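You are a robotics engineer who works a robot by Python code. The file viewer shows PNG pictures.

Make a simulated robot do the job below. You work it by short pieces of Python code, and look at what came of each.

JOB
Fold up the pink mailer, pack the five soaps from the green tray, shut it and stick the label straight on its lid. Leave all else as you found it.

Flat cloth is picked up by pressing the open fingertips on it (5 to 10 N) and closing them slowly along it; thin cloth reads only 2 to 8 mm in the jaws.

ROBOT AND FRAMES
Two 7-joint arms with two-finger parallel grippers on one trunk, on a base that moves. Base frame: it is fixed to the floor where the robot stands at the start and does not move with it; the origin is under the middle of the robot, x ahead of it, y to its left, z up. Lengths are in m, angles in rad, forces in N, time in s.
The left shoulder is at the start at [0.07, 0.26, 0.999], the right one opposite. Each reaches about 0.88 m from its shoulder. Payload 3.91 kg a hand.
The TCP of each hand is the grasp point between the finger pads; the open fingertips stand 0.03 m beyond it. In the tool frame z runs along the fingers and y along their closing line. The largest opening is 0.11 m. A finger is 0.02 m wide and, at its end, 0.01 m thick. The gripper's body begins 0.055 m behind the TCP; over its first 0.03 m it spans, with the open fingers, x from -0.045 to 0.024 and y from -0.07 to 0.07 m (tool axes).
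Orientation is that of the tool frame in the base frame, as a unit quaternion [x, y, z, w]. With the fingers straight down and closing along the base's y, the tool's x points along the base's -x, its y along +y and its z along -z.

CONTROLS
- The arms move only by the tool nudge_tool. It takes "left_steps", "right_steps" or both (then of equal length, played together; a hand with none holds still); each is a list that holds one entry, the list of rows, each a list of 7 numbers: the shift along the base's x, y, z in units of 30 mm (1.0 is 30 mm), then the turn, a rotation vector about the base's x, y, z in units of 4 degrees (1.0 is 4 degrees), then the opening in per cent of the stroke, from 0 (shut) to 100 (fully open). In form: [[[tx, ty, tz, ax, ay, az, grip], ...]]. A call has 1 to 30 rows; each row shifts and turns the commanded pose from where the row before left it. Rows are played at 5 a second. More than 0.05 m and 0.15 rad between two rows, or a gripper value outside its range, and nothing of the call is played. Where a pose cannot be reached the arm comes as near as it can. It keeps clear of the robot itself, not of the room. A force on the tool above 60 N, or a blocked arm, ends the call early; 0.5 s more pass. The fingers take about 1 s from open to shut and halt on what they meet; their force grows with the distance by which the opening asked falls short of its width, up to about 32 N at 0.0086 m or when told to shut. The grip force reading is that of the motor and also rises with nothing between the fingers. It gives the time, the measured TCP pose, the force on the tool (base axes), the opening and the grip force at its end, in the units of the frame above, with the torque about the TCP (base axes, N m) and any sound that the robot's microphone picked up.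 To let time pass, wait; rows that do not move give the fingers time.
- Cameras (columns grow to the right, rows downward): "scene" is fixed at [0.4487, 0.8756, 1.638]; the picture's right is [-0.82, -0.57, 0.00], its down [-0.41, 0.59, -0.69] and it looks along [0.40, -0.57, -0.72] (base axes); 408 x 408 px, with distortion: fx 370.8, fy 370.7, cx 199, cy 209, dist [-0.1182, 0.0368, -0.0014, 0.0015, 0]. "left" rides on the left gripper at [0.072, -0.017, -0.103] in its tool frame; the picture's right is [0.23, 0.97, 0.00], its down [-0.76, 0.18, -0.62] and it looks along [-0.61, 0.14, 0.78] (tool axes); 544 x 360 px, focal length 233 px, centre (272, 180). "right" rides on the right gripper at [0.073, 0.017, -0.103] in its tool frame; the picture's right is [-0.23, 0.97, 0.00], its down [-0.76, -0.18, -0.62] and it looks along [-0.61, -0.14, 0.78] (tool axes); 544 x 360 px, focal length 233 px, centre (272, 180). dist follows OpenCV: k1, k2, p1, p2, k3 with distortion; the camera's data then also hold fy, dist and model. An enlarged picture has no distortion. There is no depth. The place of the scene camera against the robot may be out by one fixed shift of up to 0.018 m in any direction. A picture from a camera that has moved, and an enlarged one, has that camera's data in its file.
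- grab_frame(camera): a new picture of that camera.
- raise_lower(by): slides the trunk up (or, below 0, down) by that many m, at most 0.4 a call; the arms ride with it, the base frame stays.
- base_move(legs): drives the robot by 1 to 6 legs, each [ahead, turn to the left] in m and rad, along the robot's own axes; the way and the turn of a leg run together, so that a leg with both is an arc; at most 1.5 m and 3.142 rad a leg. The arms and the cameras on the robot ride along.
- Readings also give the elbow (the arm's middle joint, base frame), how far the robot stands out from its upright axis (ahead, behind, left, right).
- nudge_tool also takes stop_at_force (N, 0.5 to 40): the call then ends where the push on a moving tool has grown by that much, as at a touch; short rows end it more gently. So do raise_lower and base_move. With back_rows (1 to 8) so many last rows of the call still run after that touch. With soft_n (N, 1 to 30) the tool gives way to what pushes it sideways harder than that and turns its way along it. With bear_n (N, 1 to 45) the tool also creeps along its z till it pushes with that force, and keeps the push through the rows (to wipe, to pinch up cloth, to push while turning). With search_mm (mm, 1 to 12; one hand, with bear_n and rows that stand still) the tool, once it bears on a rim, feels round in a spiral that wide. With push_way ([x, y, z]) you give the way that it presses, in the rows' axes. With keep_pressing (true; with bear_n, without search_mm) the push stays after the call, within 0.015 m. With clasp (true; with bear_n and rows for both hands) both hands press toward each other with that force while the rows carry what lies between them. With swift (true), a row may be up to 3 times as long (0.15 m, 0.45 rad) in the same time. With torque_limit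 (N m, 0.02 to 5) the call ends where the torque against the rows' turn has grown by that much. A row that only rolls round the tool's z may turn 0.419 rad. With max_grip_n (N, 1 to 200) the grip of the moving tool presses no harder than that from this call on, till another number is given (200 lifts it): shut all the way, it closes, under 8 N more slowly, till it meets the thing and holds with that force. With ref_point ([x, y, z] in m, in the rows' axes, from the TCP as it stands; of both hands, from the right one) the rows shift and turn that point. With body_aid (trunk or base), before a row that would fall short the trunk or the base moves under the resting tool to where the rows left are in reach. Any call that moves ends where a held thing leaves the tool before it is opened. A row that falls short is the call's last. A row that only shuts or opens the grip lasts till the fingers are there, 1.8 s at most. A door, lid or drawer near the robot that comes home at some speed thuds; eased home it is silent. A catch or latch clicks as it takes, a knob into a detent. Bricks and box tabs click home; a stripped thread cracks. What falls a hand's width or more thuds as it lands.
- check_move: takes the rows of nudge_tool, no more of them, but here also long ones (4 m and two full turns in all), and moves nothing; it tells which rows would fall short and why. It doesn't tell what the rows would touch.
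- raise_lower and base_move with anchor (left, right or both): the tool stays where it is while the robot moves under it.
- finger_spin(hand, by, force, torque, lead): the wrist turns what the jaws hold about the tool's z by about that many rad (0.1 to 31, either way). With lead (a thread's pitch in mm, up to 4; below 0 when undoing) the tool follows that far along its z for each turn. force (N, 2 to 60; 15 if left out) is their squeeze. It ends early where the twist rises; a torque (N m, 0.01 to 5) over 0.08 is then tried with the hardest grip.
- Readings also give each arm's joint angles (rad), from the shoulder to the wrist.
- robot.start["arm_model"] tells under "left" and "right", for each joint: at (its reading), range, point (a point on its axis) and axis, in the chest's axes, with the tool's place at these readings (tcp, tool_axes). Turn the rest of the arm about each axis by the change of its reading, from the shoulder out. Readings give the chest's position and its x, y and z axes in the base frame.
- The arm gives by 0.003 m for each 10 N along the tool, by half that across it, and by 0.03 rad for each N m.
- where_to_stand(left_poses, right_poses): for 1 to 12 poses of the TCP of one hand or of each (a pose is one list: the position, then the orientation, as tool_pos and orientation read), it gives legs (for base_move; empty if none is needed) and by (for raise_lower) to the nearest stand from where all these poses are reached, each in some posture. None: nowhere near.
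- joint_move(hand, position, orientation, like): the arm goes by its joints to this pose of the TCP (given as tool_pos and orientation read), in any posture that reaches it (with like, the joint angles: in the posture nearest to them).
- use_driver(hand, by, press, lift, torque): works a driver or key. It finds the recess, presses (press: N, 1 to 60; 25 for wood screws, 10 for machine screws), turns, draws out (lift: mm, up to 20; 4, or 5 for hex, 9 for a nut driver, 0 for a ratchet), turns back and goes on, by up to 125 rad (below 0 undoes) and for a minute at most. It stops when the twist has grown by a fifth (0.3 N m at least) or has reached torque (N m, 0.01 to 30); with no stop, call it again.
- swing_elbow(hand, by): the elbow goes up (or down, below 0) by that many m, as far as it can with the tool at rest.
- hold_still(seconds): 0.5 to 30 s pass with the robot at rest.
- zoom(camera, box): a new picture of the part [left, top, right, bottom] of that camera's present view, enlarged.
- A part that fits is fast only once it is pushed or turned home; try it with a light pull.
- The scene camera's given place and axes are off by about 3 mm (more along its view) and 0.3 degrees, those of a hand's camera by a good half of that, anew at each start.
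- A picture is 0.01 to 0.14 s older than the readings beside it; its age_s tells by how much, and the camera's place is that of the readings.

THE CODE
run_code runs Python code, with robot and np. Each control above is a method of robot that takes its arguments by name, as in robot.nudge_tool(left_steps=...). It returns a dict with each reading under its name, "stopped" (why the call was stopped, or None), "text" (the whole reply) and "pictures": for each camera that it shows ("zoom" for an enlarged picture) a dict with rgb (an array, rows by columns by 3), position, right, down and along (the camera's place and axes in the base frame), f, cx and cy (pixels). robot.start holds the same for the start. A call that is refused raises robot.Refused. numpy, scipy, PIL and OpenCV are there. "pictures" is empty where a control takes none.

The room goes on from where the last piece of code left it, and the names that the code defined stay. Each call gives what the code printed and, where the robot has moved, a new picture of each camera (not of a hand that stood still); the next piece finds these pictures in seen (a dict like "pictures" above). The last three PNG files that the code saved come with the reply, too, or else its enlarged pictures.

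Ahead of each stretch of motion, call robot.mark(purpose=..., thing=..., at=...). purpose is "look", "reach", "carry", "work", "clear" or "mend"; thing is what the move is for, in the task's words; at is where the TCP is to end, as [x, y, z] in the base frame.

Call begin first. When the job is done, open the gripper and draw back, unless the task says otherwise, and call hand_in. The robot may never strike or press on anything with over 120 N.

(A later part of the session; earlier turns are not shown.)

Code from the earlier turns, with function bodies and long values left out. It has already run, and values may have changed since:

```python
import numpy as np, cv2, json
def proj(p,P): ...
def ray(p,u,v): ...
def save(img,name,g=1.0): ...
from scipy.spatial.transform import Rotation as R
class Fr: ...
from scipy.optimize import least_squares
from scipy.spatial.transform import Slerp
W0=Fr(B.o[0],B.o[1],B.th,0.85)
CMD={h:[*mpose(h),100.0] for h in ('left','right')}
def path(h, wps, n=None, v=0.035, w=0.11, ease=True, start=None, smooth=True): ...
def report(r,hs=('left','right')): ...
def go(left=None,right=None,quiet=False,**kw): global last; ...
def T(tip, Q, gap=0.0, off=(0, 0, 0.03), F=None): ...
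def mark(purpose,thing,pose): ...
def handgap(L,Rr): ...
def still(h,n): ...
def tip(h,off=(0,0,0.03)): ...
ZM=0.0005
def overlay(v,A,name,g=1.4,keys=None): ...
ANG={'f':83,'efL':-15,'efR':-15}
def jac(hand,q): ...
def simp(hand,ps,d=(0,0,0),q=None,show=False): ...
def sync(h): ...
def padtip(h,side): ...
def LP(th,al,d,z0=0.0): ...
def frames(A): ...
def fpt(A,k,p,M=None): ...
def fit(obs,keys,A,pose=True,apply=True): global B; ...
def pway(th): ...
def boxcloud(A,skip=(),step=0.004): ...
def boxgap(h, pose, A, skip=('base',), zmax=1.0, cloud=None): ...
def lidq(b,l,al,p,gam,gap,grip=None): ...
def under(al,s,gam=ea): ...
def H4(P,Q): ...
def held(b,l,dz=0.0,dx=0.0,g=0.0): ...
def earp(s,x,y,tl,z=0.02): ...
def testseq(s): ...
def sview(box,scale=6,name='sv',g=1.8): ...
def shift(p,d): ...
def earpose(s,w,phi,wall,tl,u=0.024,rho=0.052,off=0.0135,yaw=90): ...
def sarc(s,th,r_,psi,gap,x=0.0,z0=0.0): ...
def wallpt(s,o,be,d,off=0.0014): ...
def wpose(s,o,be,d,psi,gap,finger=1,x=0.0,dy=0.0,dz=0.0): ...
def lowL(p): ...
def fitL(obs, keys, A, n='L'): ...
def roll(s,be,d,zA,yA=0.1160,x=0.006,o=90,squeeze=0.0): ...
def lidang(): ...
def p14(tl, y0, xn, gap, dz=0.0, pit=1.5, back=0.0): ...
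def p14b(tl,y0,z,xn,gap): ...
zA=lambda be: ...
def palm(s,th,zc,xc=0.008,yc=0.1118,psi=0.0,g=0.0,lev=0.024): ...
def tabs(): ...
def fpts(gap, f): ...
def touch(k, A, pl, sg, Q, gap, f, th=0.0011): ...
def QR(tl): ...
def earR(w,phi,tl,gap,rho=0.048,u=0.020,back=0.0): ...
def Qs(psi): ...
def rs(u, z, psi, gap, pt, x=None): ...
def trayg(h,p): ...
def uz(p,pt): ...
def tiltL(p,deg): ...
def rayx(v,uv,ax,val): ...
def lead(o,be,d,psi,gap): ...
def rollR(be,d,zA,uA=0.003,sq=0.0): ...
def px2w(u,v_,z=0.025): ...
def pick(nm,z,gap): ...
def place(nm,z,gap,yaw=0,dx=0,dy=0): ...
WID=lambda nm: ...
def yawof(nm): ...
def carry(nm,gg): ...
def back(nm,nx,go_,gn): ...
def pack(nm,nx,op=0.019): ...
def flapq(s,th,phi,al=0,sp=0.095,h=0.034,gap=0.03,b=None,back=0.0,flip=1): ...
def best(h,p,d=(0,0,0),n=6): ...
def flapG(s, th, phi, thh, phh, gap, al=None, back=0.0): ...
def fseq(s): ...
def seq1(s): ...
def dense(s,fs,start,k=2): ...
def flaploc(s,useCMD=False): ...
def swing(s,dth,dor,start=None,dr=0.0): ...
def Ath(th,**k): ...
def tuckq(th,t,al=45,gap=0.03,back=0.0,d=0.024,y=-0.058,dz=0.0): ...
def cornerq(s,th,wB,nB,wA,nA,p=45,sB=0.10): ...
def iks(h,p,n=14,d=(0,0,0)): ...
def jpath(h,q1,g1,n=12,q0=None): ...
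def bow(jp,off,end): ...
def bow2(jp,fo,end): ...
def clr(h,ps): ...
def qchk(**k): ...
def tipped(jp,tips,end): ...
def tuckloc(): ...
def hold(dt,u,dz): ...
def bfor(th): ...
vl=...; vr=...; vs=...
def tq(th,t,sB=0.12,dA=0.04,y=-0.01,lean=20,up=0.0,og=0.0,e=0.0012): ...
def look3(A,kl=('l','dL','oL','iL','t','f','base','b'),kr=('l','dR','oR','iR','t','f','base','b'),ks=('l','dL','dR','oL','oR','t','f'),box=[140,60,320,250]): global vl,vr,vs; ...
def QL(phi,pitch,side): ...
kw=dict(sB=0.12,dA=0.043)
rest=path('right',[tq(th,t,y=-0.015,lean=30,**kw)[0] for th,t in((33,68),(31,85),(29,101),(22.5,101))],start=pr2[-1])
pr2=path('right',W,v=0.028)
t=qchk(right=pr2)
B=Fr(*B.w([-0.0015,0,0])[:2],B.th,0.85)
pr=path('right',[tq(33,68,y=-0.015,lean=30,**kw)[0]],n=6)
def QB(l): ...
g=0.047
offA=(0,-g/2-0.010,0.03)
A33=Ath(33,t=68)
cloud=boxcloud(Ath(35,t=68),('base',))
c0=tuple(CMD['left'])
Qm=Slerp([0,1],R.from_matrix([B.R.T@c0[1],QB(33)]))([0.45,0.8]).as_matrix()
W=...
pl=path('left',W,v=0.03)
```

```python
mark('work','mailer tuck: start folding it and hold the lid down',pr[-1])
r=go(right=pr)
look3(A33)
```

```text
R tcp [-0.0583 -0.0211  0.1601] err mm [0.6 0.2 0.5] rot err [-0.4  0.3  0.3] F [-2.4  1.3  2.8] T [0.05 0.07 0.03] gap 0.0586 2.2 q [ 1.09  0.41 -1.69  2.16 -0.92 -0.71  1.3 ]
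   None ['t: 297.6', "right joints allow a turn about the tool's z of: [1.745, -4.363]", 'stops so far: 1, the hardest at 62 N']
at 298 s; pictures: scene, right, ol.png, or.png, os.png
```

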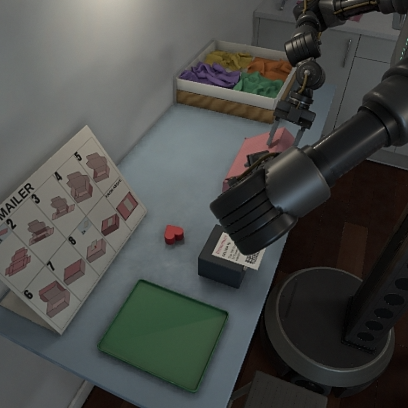

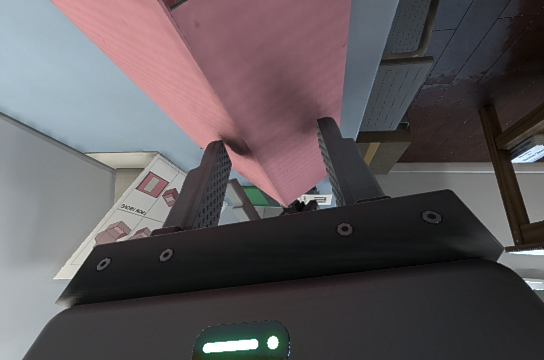

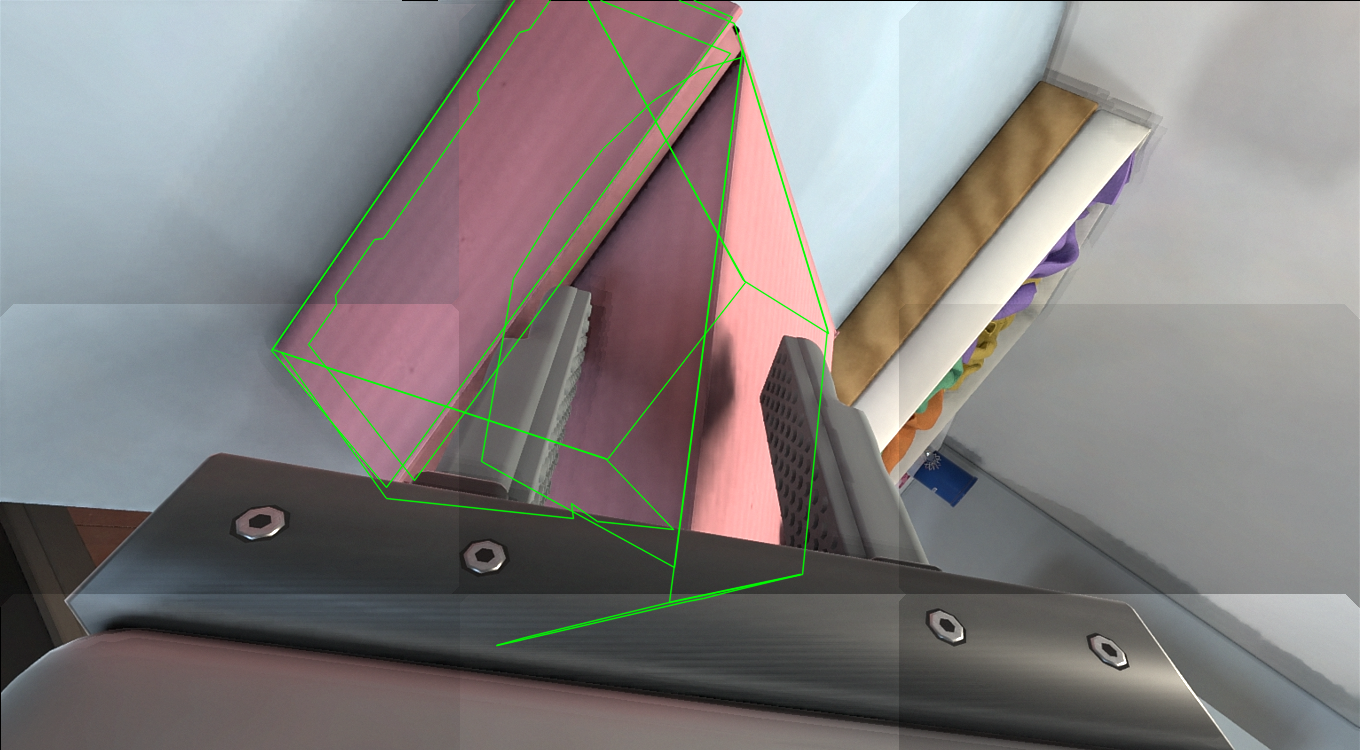

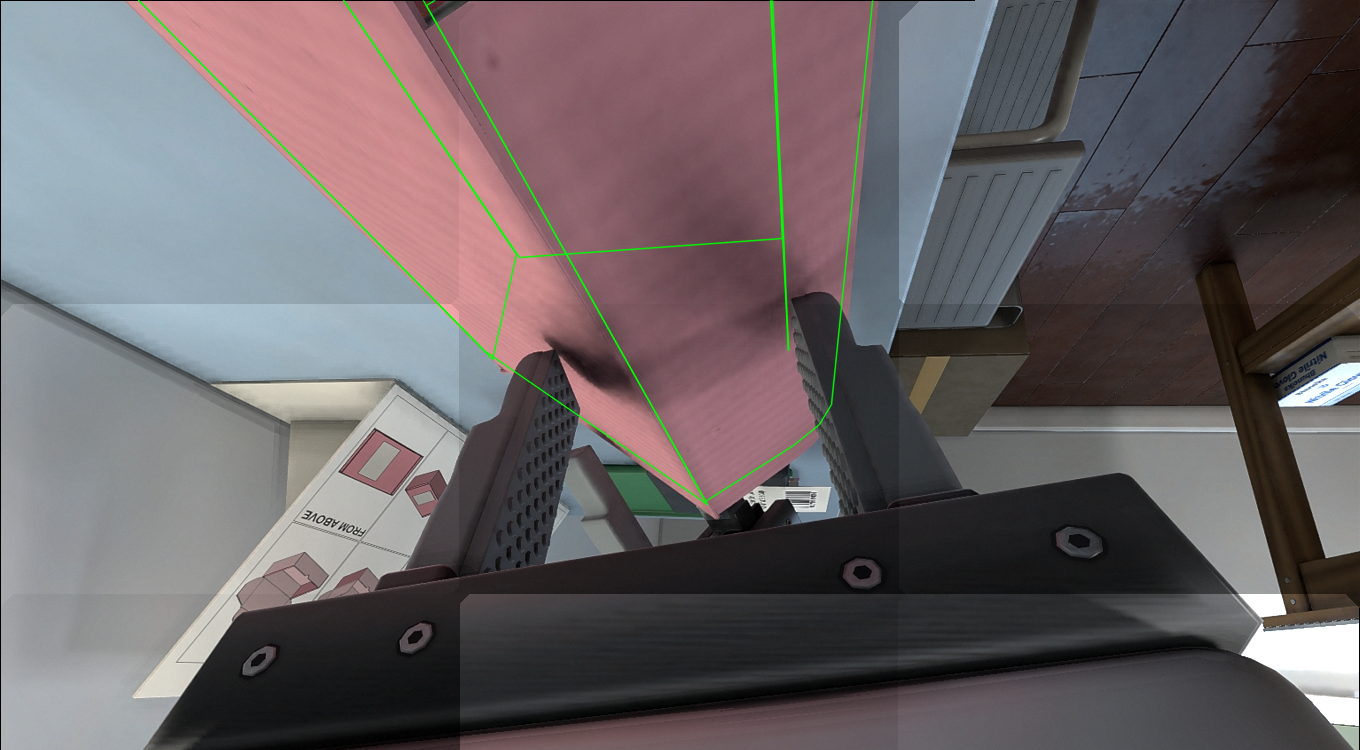

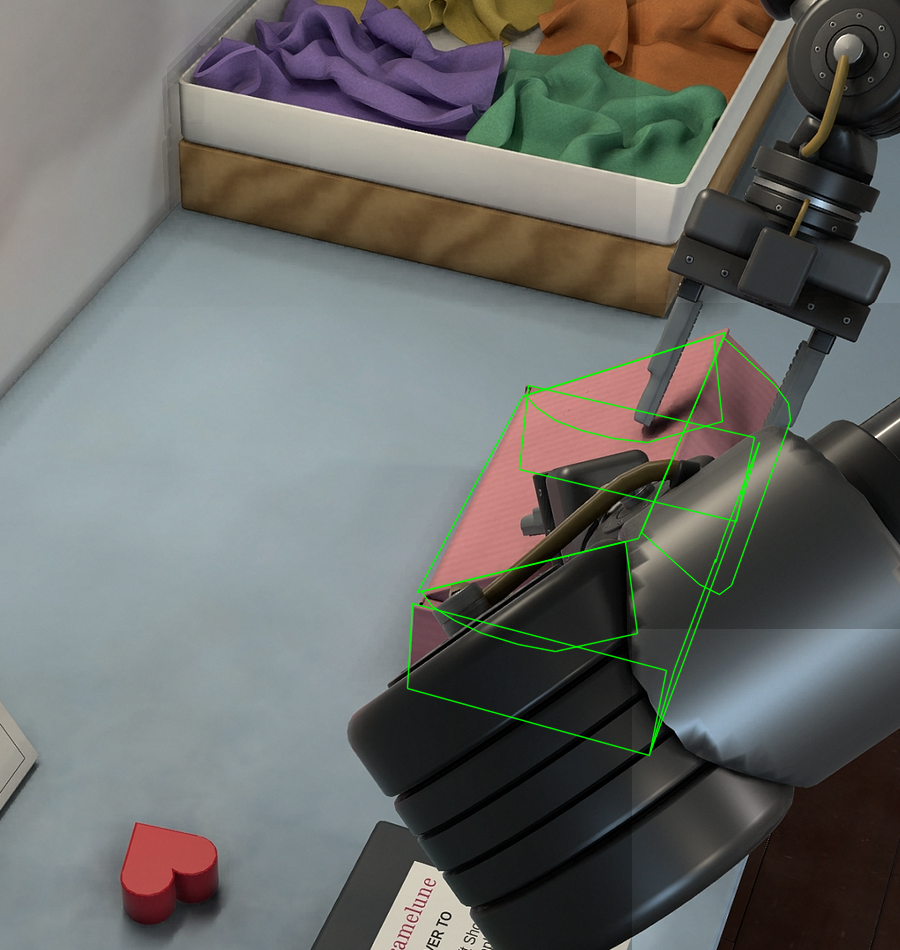

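```python
mark('reach','mailer rear wall: back it so the box cannot slide',pl[-1])
r=go(left=pl)
if not r['stopped']:
    B=Fr(*B.w([0.002,0,0])[:2],B.th,0.85)
    pr=path('right',[tq(th,t,y=-0.015,lean=30,**kw)[0] for th,t in((32,78),(31,90),(29.5,102))],n=9)
    t=qchk(right=pr);print(t)
    if t.startswith('every'):
        mark('work','mailer tuck: fold it in behind the front wall',pr[-1])
        r=go(right=pr);report(r,['left'])
look3(Ath(29.5,t=102))
```

```text
L tcp [ 0.1145 -0.0007  0.0839] err mm [ 1.5 -2.1  0.7] rot err [-0.2  0.  -0.2] F [ 0.8 -0.2 -1.1] T [ 0.01 -0.02  0.05] gap 0.0471 0.0 q [ 1.21  0.28 -1.89  1.35 -0.58  0.04  1.04]
   None ['t: 300.9', "left joints allow a turn about the tool's z of: [4.363, -2.793]", 'stops so far: 1, the hardest at 62 N']
every row is in reach
R tcp [-0.0669 -0.019   0.1382] err mm [-1.   2.4  0.5] rot err [-0.   0.5 -0.1] F [-3.6  0.6  3.9] T [0.07 0.12 0.03] gap 0.0468 0.9 q [ 0.57  0.5  -1.75  2.19  0.55 -1.1  -0.49]
   None ['t: 303.2', "right joints allow a turn about the tool's z of: [4.014, -2.793]", 'stops so far: 1, the hardest at 62 N']
L tcp [0.1131 0.0011 0.0831] err mm [ 2.1 -0.2 -0.1] rot err [-0.3 -0.1 -0.1] F [ 3.9 -0.3  0.7] T [-0.02 -0.04  0.02] gap 0.0465 0.0 q [ 1.21  0.28 -1.89  1.35 -0.57  0.04  1.04]
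   None ['t: 303.2', "right joints allow a turn about the tool's z of: [4.014, -2.793]", 'stops so far: 1, the hardest at 62 N']
at 303 s; pictures: scene, right, left, ol.png, or.png, os.png
```

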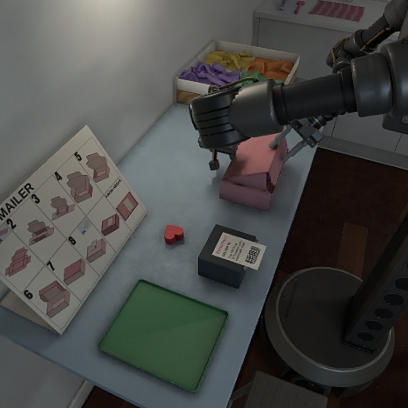

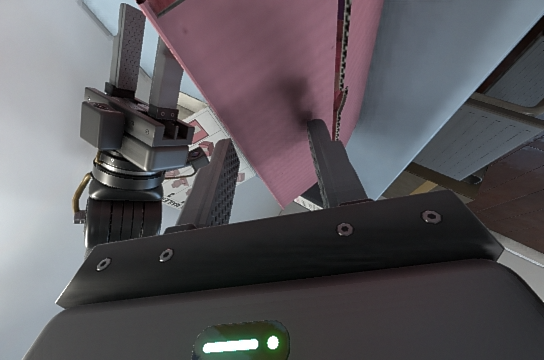

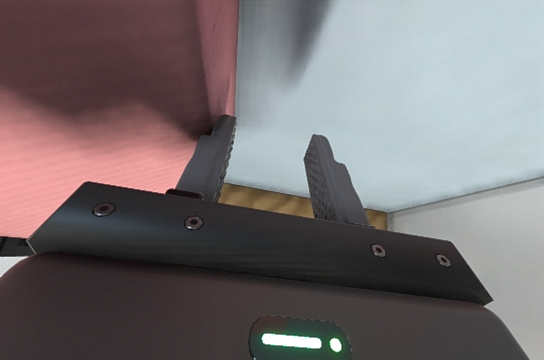

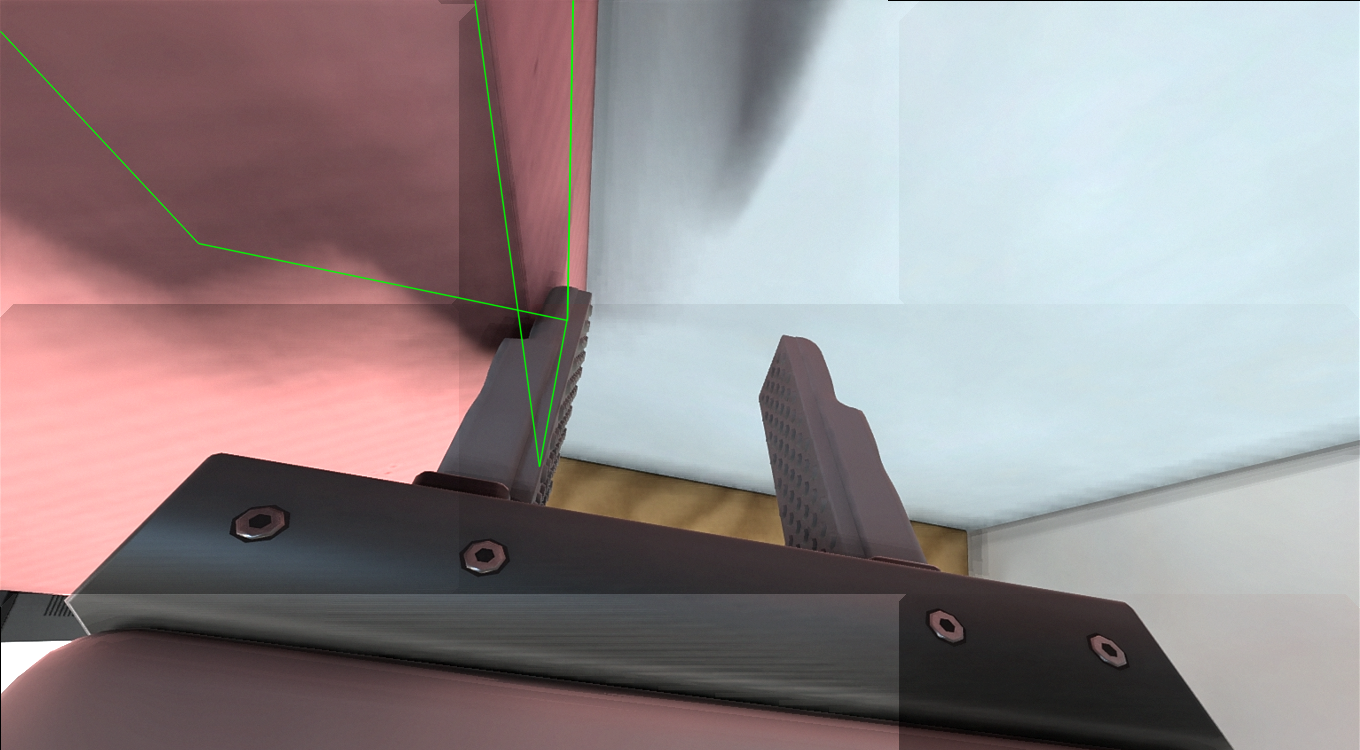

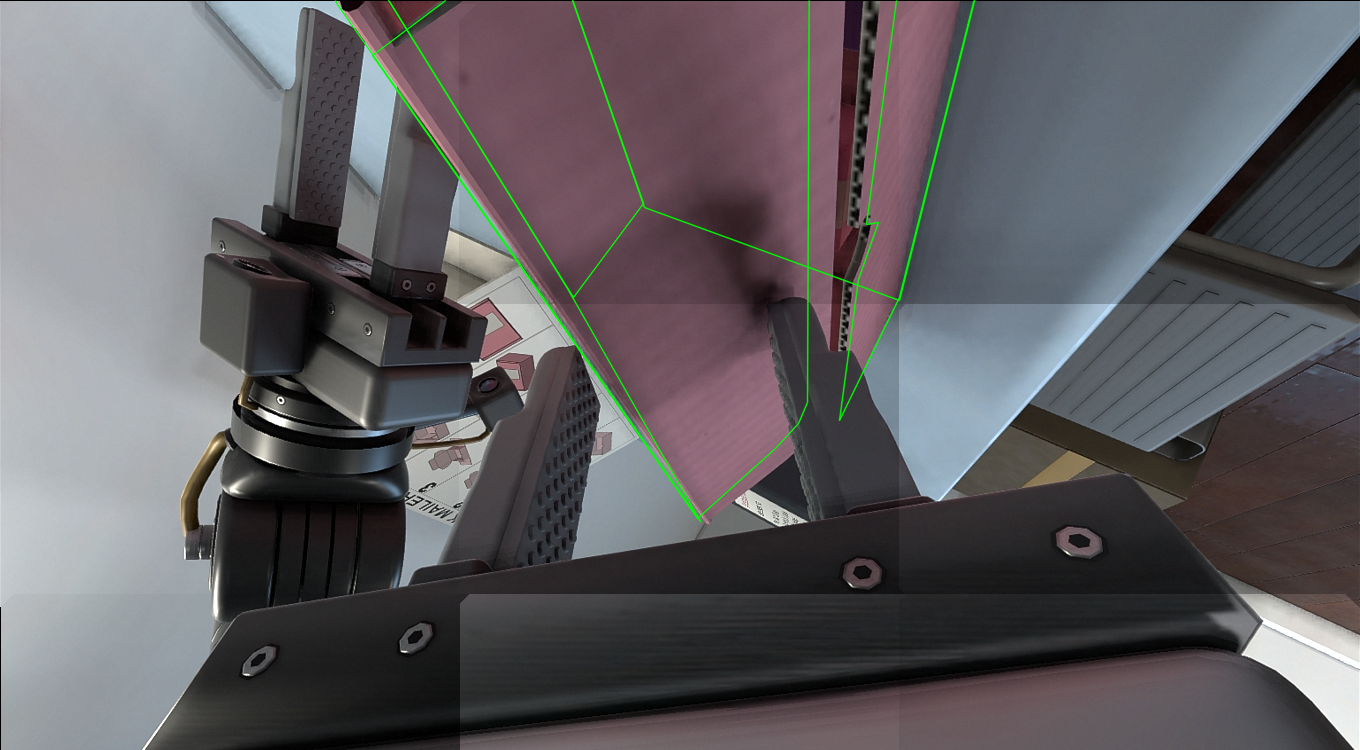

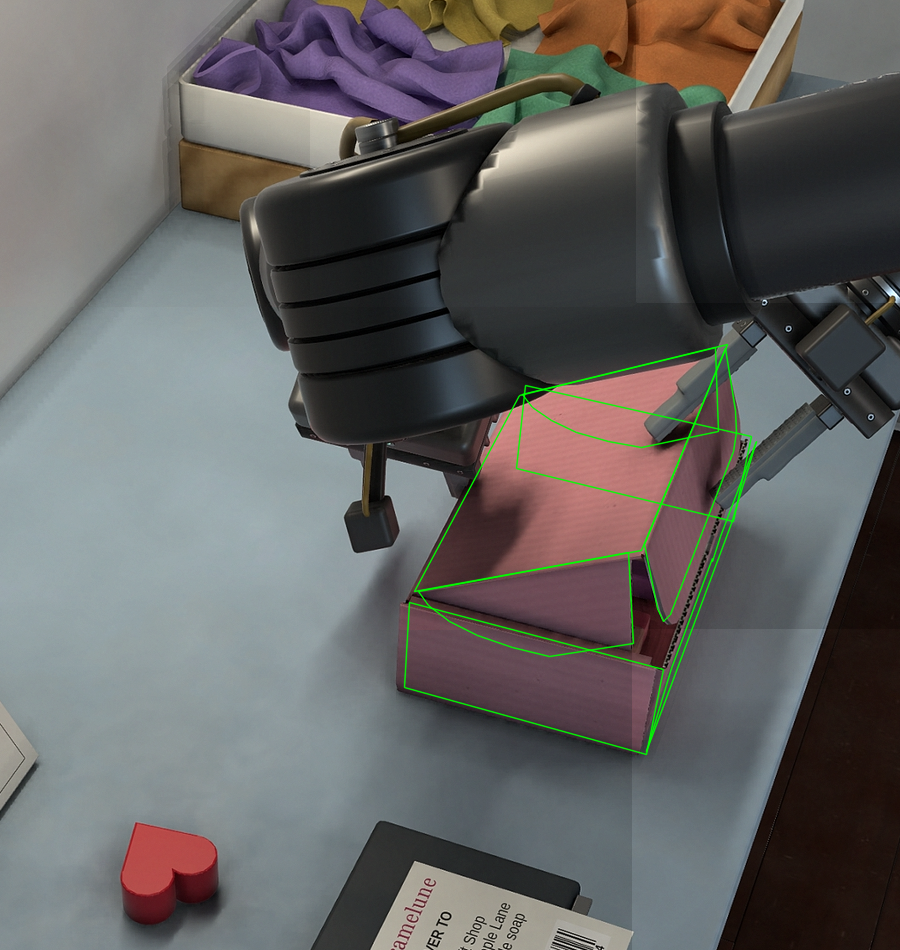

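```python
def fitl(obs,lines,keys,A,apply=True):
    global B
    def un(x):
        A2=dict(A);A2.update({k:x[3+i] for i,k in enumerate(keys)})
        F=Fr(*B.w([x[0]*1e-3,x[1]*1e-3,0])[:2],B.th+np.radians(x[2]),0.85);return A2,F
    def f(x):
        A2,F=un(x);M=frames(A2);o=[]
        for v,uv,k,p in obs:
            X=F.w(fpt(A2,k,p,M));z=(X-v['position'])@v['along']
            o+=list((proj(v,X)[0]-uv)*z/v['f']*1000)
        for v,uv,k,p1,p2 in lines:
            X1=F.w(fpt(A2,k,p1,M));X2=F.w(fpt(A2,k,p2,M));d=ray(v,*uv);n=np.cross(d,X2-X1);n/=np.linalg.norm(n)
            o.append((X1-v['position'])@n*1000)
        return np.r_[o,x[:3]*0.05]
    s=least_squares(f,[0,0,0]+[A.get(k,0) for k in keys])
    A2,F=un(s.x);print('pose',s.x[:3].round(2),{k:round(A2[k],1) for k in keys},'res mm',s.fun[:-3].round(1))
    if apply: B=F;A.update(A2)
ANG.update(Ath(29.5,t=98))
obs=[(vs,(398,688),'base',(0.075,0.116,0)),(vs,(643,753),'base',(-0.075,0.116,0)),(vs,(640,550),'l',(0.287,0.104,0)),(vs,(665,668),'f',(-0.143,0.112,ZM)),(vs,(745,439),'f',(-0.143,-0.112,ZM)),(vr,(709,523),'l',(0.287,0.104,0))]
lines=[(vr,(844,2),'t',(0.349,-0.08,-0.0005),(0.349,0.08,-0.0005)),(vr,(833,330),'t',(0.349,-0.08,-0.0005),(0.349,0.08,-0.0005)),
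(vr,(872,2),'f',(-0.143,-0.1,ZM),(-0.143,0.1,ZM)),(vr,(846,345),'f',(-0.143,-0.1,ZM),(-0.143,0.1,ZM)),
(vl,(598,2),'base',(0.0755,-0.1,0),(0.0755,0.1,0)),(vl,(588,290),'base',(0.0755,-0.1,0),(0.0755,0.1,0)),
(vs,(690,575),'t',(0.349,-0.08,-0.0005),(0.349,0.08,-0.0005))]
fitl(obs,lines,['l','t','f'],ANG)
print(W0.l(B.o), np.degrees(B.th-W0.th), 180-ANG['b']-ANG['l'])
tp=fpt(ANG,'t',(0.349,0,-0.0005));fw=fpt(ANG,'f',(-0.143,0,0.0015));hg=fpt(ANG,'l',(0.1425,0,ZM))
print(tp,fw,np.linalg.norm(tp-hg),np.linalg.norm(fw-hg))
for k in('l','t'):
    Mi=np.linalg.inv(frames(ANG)[k])
    for sg in(1,-1): print(k,sg,(Mi@np.r_[tip('right',(0.01,sg*0.0234,0.03)),1])[:3].round(4))
overlay(vr,ANG,'or',keys=['l','t','f','base']);overlay(vs,ANG,'os',keys=['l','t','f','oL'])
```

```text
pose [3.76 0.8  1.05] {'l': np.float64(63.1), 't': np.float64(94.4), 'f': np.float64(86.6)} res mm [ 0.9  1.5 -0.   0.9  0.1  2.2  1.5 -0.8  1.1 -0.4 -2.6 -3.7  1.6  2.4
  0.8  1.6 -1.  -1.5 -3. ]
[-0.01956101 -0.00036109  0.        ] 2.5087300785709936 27.921937225308078
[-0.07766993  0.          0.07971312] [-0.07762236  0.          0.06893611] 0.15376683950534176 0.15330977769653867
l 1 [ 0.2853 -0.0122  0.0412]
l -1 [ 0.267  -0.0129 -0.0019]
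t 1 [ 0.3277 -0.0122 -0.0009]
t -1 [ 0.2862 -0.0129  0.0206]
at 303 s; pictures: or.png, os.png
```

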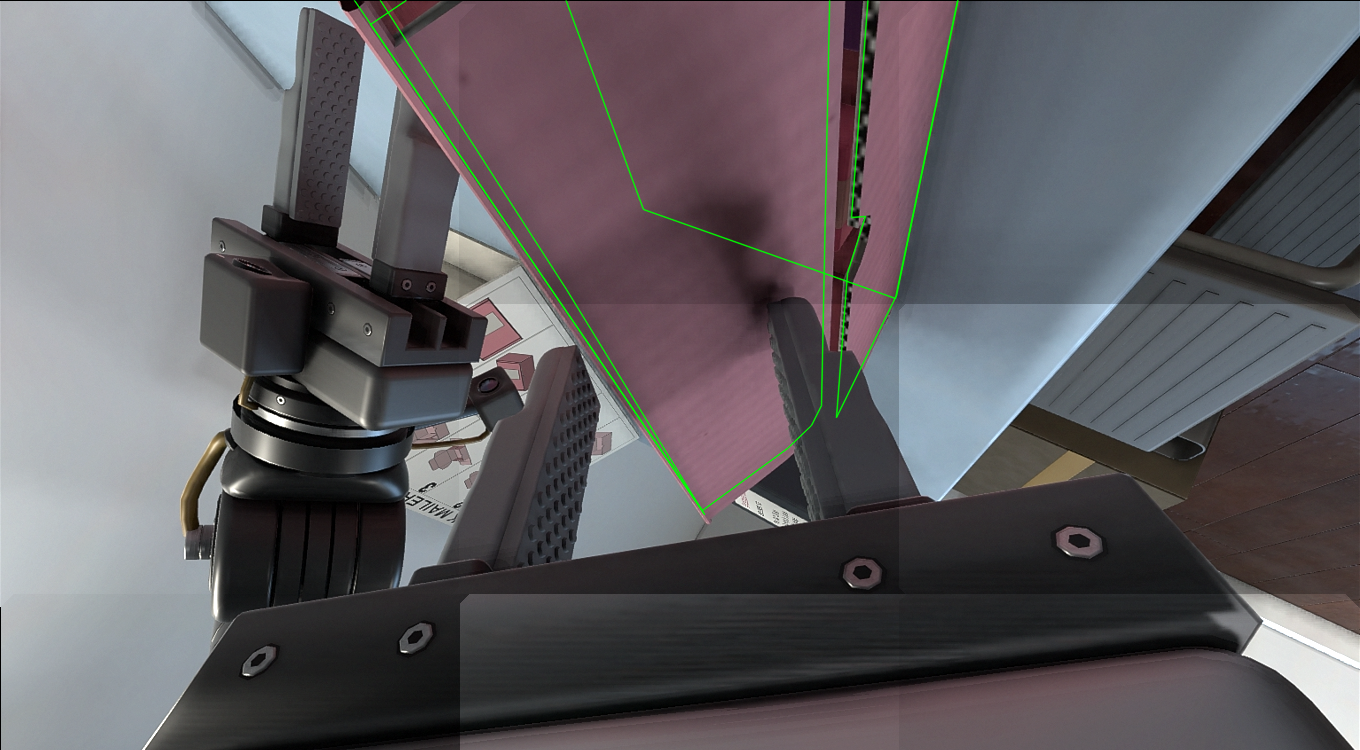

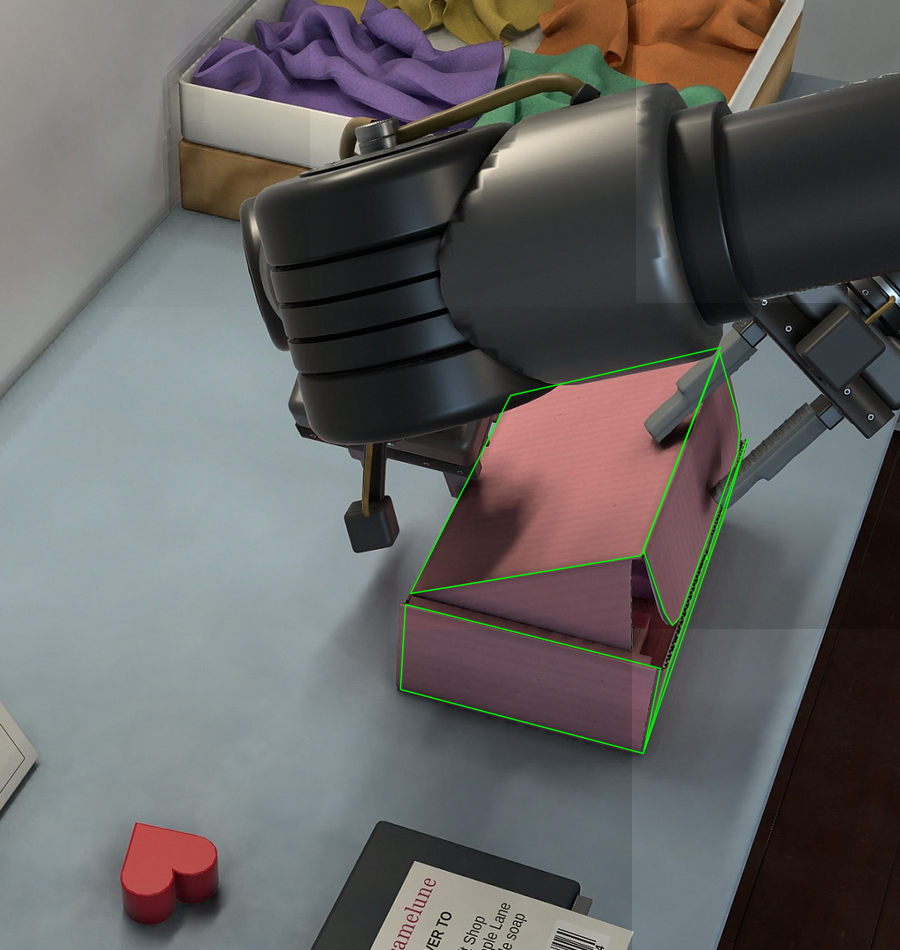

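```python
kw=dict(sB=0.124,dA=0.041,y=-0.011,lean=30)
pr=path('right',[tq(th,t,**kw)[0] for th,t in((28,102),(25,103.5),(21.5,103))],n=8)
A=Ath(21.5,t=103)
print(boxgap('right',pr[-1],A,cloud=boxcloud(A,('base','l','t'))))
t=qchk(right=pr);print(t)
if t.startswith('every'):
    mark('work','mailer tuck: lower it inside the front wall',pr[-1])
    r=go(right=pr);report(r,['left'])
    look3(A,kr=('l','t','f','base'),ks=('l','t','f','oL'))
```

```text
(7, 0)
every row is in reach
R tcp [-0.0764 -0.0171  0.118 ] err mm [0.5 0.3 0.8] rot err [-0.2  0.6 -0.2] F [-3.6 -1.3  2.6] T [0.03 0.09 0.04] gap 0.0435 1.0 q [ 0.39  0.45 -1.76  2.09  0.93 -0.83 -0.99]
   None ['t: 305.3', "right joints allow a turn about the tool's z of: [4.189, -2.094]", 'stops so far: 1, the hardest at 62 N']
L tcp [ 0.1095 -0.0017  0.0831] err mm [ 2.3 -0.2 -0.1] rot err [-0.2 -0.  -0.2] F [3.  0.5 0.1] T [ 0.05 -0.1   0.04] gap 0.0465 0.1 q [ 1.21  0.28 -1.89  1.35 -0.57  0.04  1.04]
   None ['t: 305.3', "right joints allow a turn about the tool's z of: [4.189, -2.094]", 'stops so far: 1, the hardest at 62 N']
at 305 s; pictures: scene, right, ol.png, or.png, os.png
```

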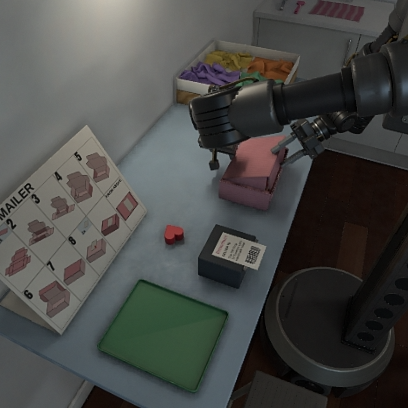

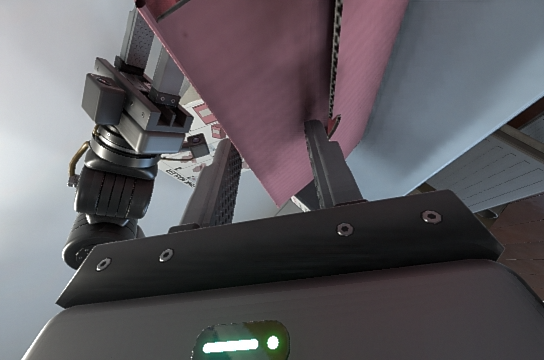

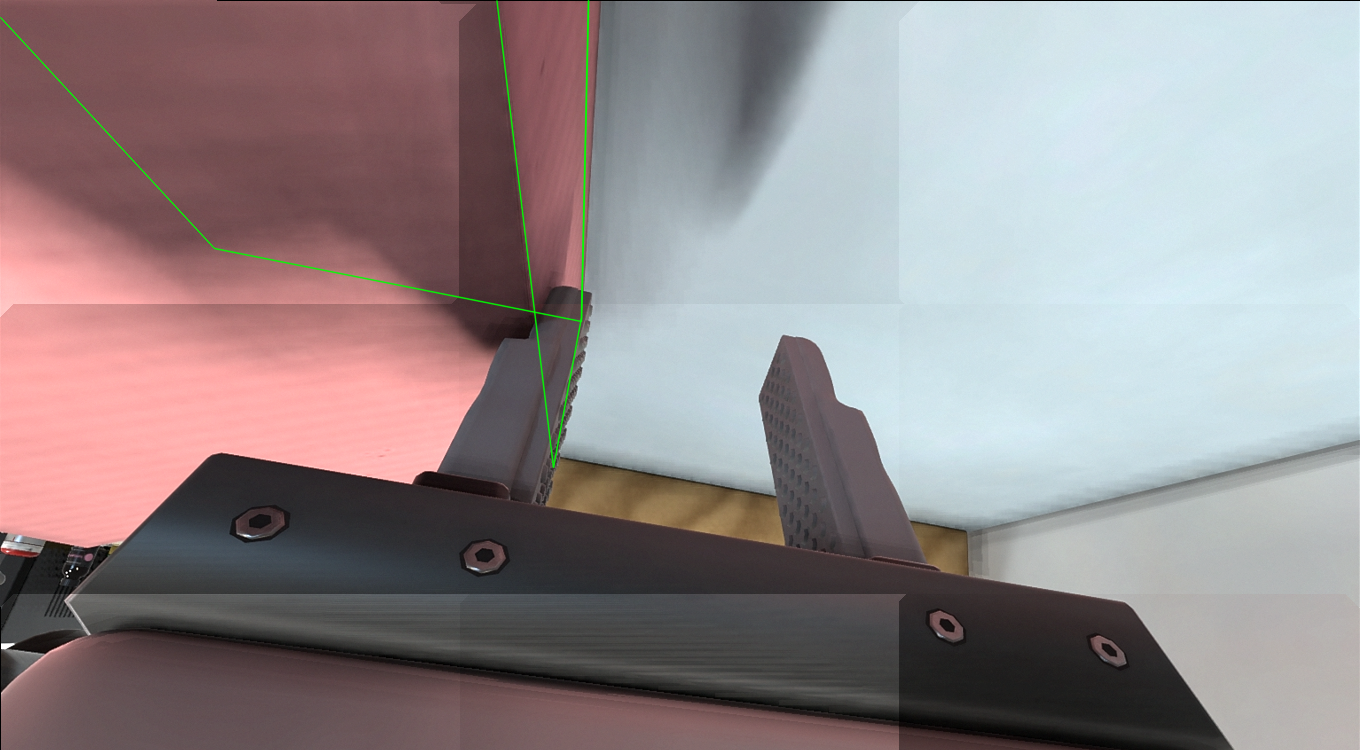

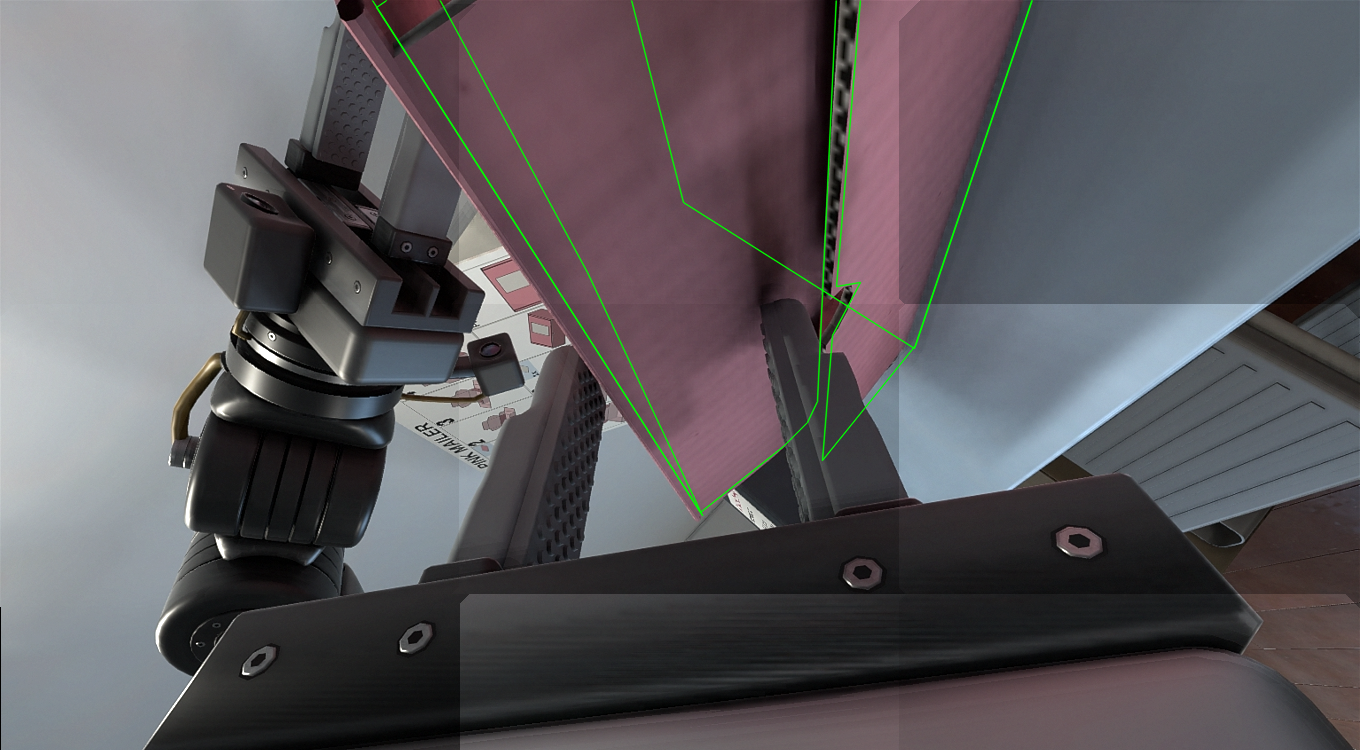

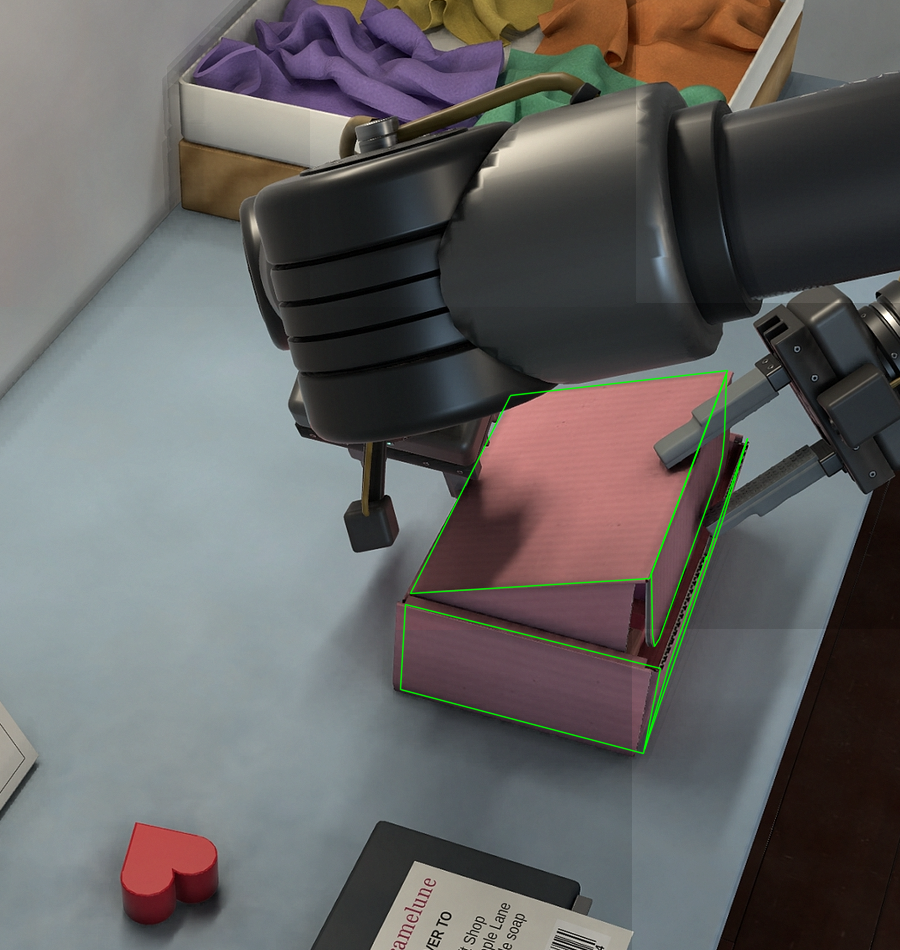

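```python
def lq(th,tl,gap,sB=0.124,y=-0.011,lean=30,up=0.0,e=0.0022):
    A=Ath(th,t=92);M=frames(A);pB=(M['l']@np.r_[0.1425+sB,y,ZM-e,1])[:3]
    t_=np.radians(tl);d0=np.array([np.sin(t_),0,-np.cos(t_)]);l=np.radians(lean);Y=np.array([0,1.,0]);zt=d0*np.cos(l)+Y*np.sin(l);xt=-(Y*np.cos(l)-d0*np.sin(l));Q=np.c_[xt,np.cross(zt,xt),zt]
    return T(pB+[0,0,up],Q,gap,(0.01,-gap/2,0.03))
print(tip('right',(0.01,-0.0218,0.03)), B.l(lq(21.5,46,0.0435)[0]),B.l(CMD['right'][0]))
LS=[(20,37,0.050),(15,29,0.056),(9,23,0.058),(3,20,0.058)]
pr=path('right',[lq(*c,e=0.0015) for c in LS],n=11)
cl=boxcloud(Ath(10),('base','l','t','dL','dR'))
print([boxgap('right',p,ANG,cloud=cl) for p in pr])
pe=path('right',[lq(-2.5,20,0.058,e=0.0015)],n=4,start=pr[-1],ease=False)
t=qchk(right=pr+pe);print(t)
if t.startswith('every'):
    mark('work','mailer lid: press it shut',pe[-1])
    r=go(right=pr)
    if not r['stopped']:
        r=go(right=pe,stop_at_force=6);report(r,['left'])
    print(tip('right',(0.01,-0.029,0.03)))
    look3(Ath(0,t=90),kr=('l','t','f','base'),ks=('l','f','oL'))
```

```text
[-0.038605   -0.01087718  0.11557487] [-0.07627323 -0.01733975  0.12185812] [-0.07696339 -0.01733975  0.11723405]
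[(7, 0), (7, 0), (7, 0), (9, 0), (12, 0), (13, 0), (14, 0), (17, 0), (21, 0), (23, 0), (25, 0)]
every row is in reach
R tcp [-0.0848 -0.0172  0.0978] err mm [1.1 0.1 2.1] rot err [-0.4  0.1  0.2] F [ 0.2 -0.5  1.8] T [ 0.02 -0.05 -0.05] gap 0.0576 0.3 q [ 0.79  0.47 -1.67  2.09 -0.55 -0.94  0.7 ]
   None ['t: 308.1', "right joints allow a turn about the tool's z of: [2.793, -4.014]", 'stops so far: 1, the hardest at 62 N']
R tcp [-0.0843 -0.0167  0.0871] err mm [1.8 0.7 3.3] rot err [-0.3 -0.   0.1] F [-0.   1.   1.4] T [-0.01 -0.05  0.  ] gap 0.0576 0.4 q [ 0.76  0.47 -1.68  2.06 -0.49 -0.93  0.64]
   stopped in row 4 (right hand): the force on the tool changed by as much as was asked; the commanded pose now lies on the row's line, as far along as the tool got ['t: 309.7', "right joints allow a turn about the tool's z of: [3.142, -4.014]", 'stops so far: 1, the hardest at 62 N', "stopped in row 4 (right hand): the force on the tool changed by as much as was asked; the commanded pose now lies on the row's line, as far along as the tool got"]
L tcp [ 0.1074 -0.0023  0.0834] err mm [ 0.2 -0.8  0.2] rot err [-0.1  0.2 -0.2] F [ 0.1  0.3 -0.6] T [ 0.01 -0.03 -0.04] gap 0.0467 0.1 q [ 1.21  0.28 -1.89  1.35 -0.57  0.04  1.04]
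   stopped in row 4 (right hand): the force on the tool changed by as much as was asked; the commanded pose now lies on the row's line, as far along as the tool got ['t: 309.7', "right joints allow a turn about the tool's z of: [3.142, -4.014]", 'stops so far: 1, the hardest at 62 N', "stopped in row 4 (right hand): the force on the tool changed by as much as was asked; the commanded pose now lies on the row's line, as far along as the tool got"]
[-0.04642013 -0.01036317  0.06788357]
at 310 s; pictures: scene, right, ol.png, or.png, os.png
```

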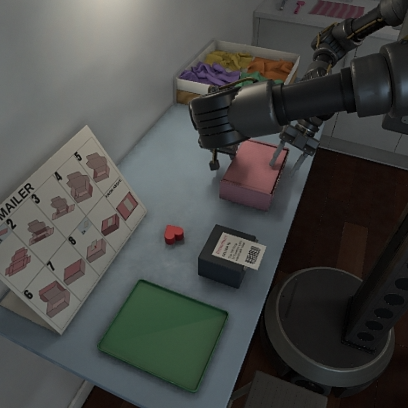

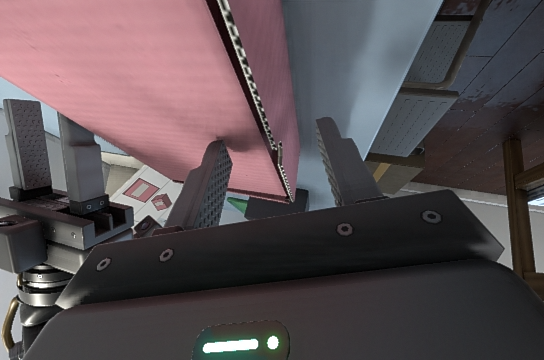

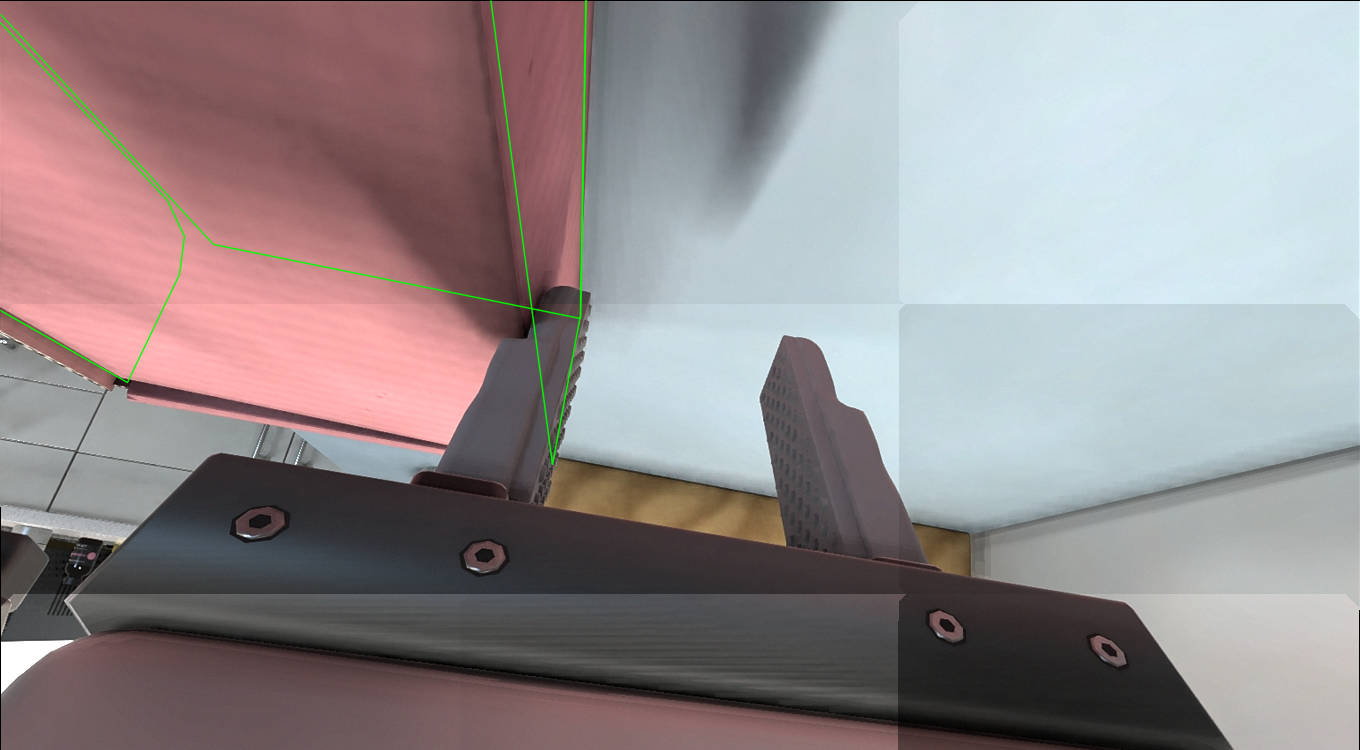

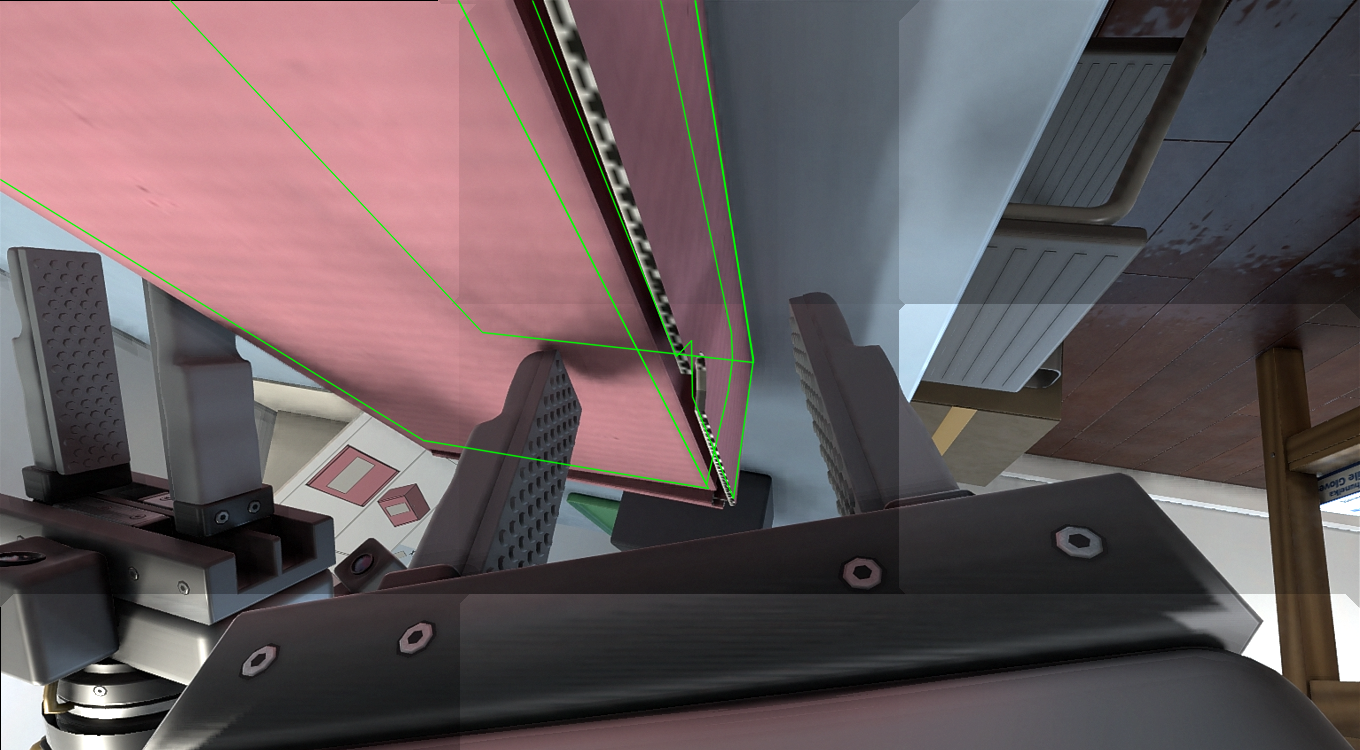

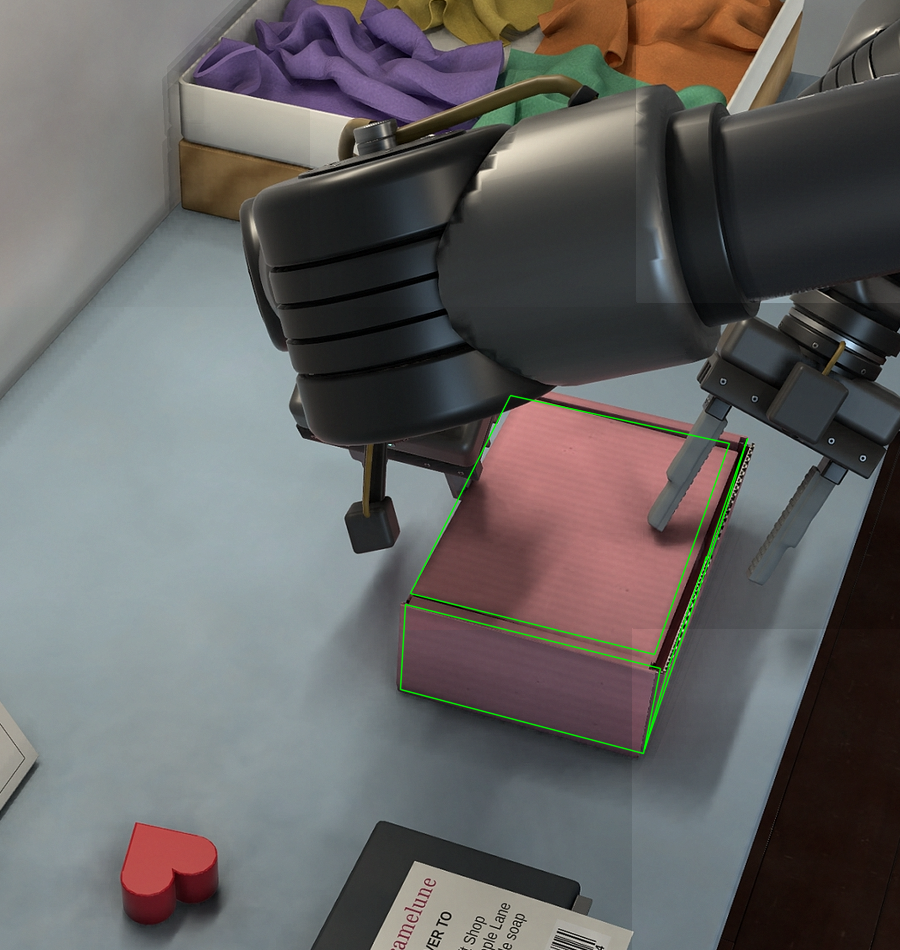

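```python
vb=sview([60,165,155,275],9,'vb',g=1.6)
z=robot.zoom(camera='scene',box=[105,180,150,225])['pictures']['zoom']
save(cv2.resize(z['rgb'],None,fx=2,fy=2,interpolation=cv2.INTER_CUBIC),'zb',1.6)
z2=robot.zoom(camera='right',box=[110,165,185,225])['pictures']['zoom']
save(cv2.resize(z2['rgb'],None,fx=2,fy=2,interpolation=cv2.INTER_CUBIC),'zb2',1.3)
```

```text
at 310 s; pictures: vb.png, zb.png, zb2.png
```

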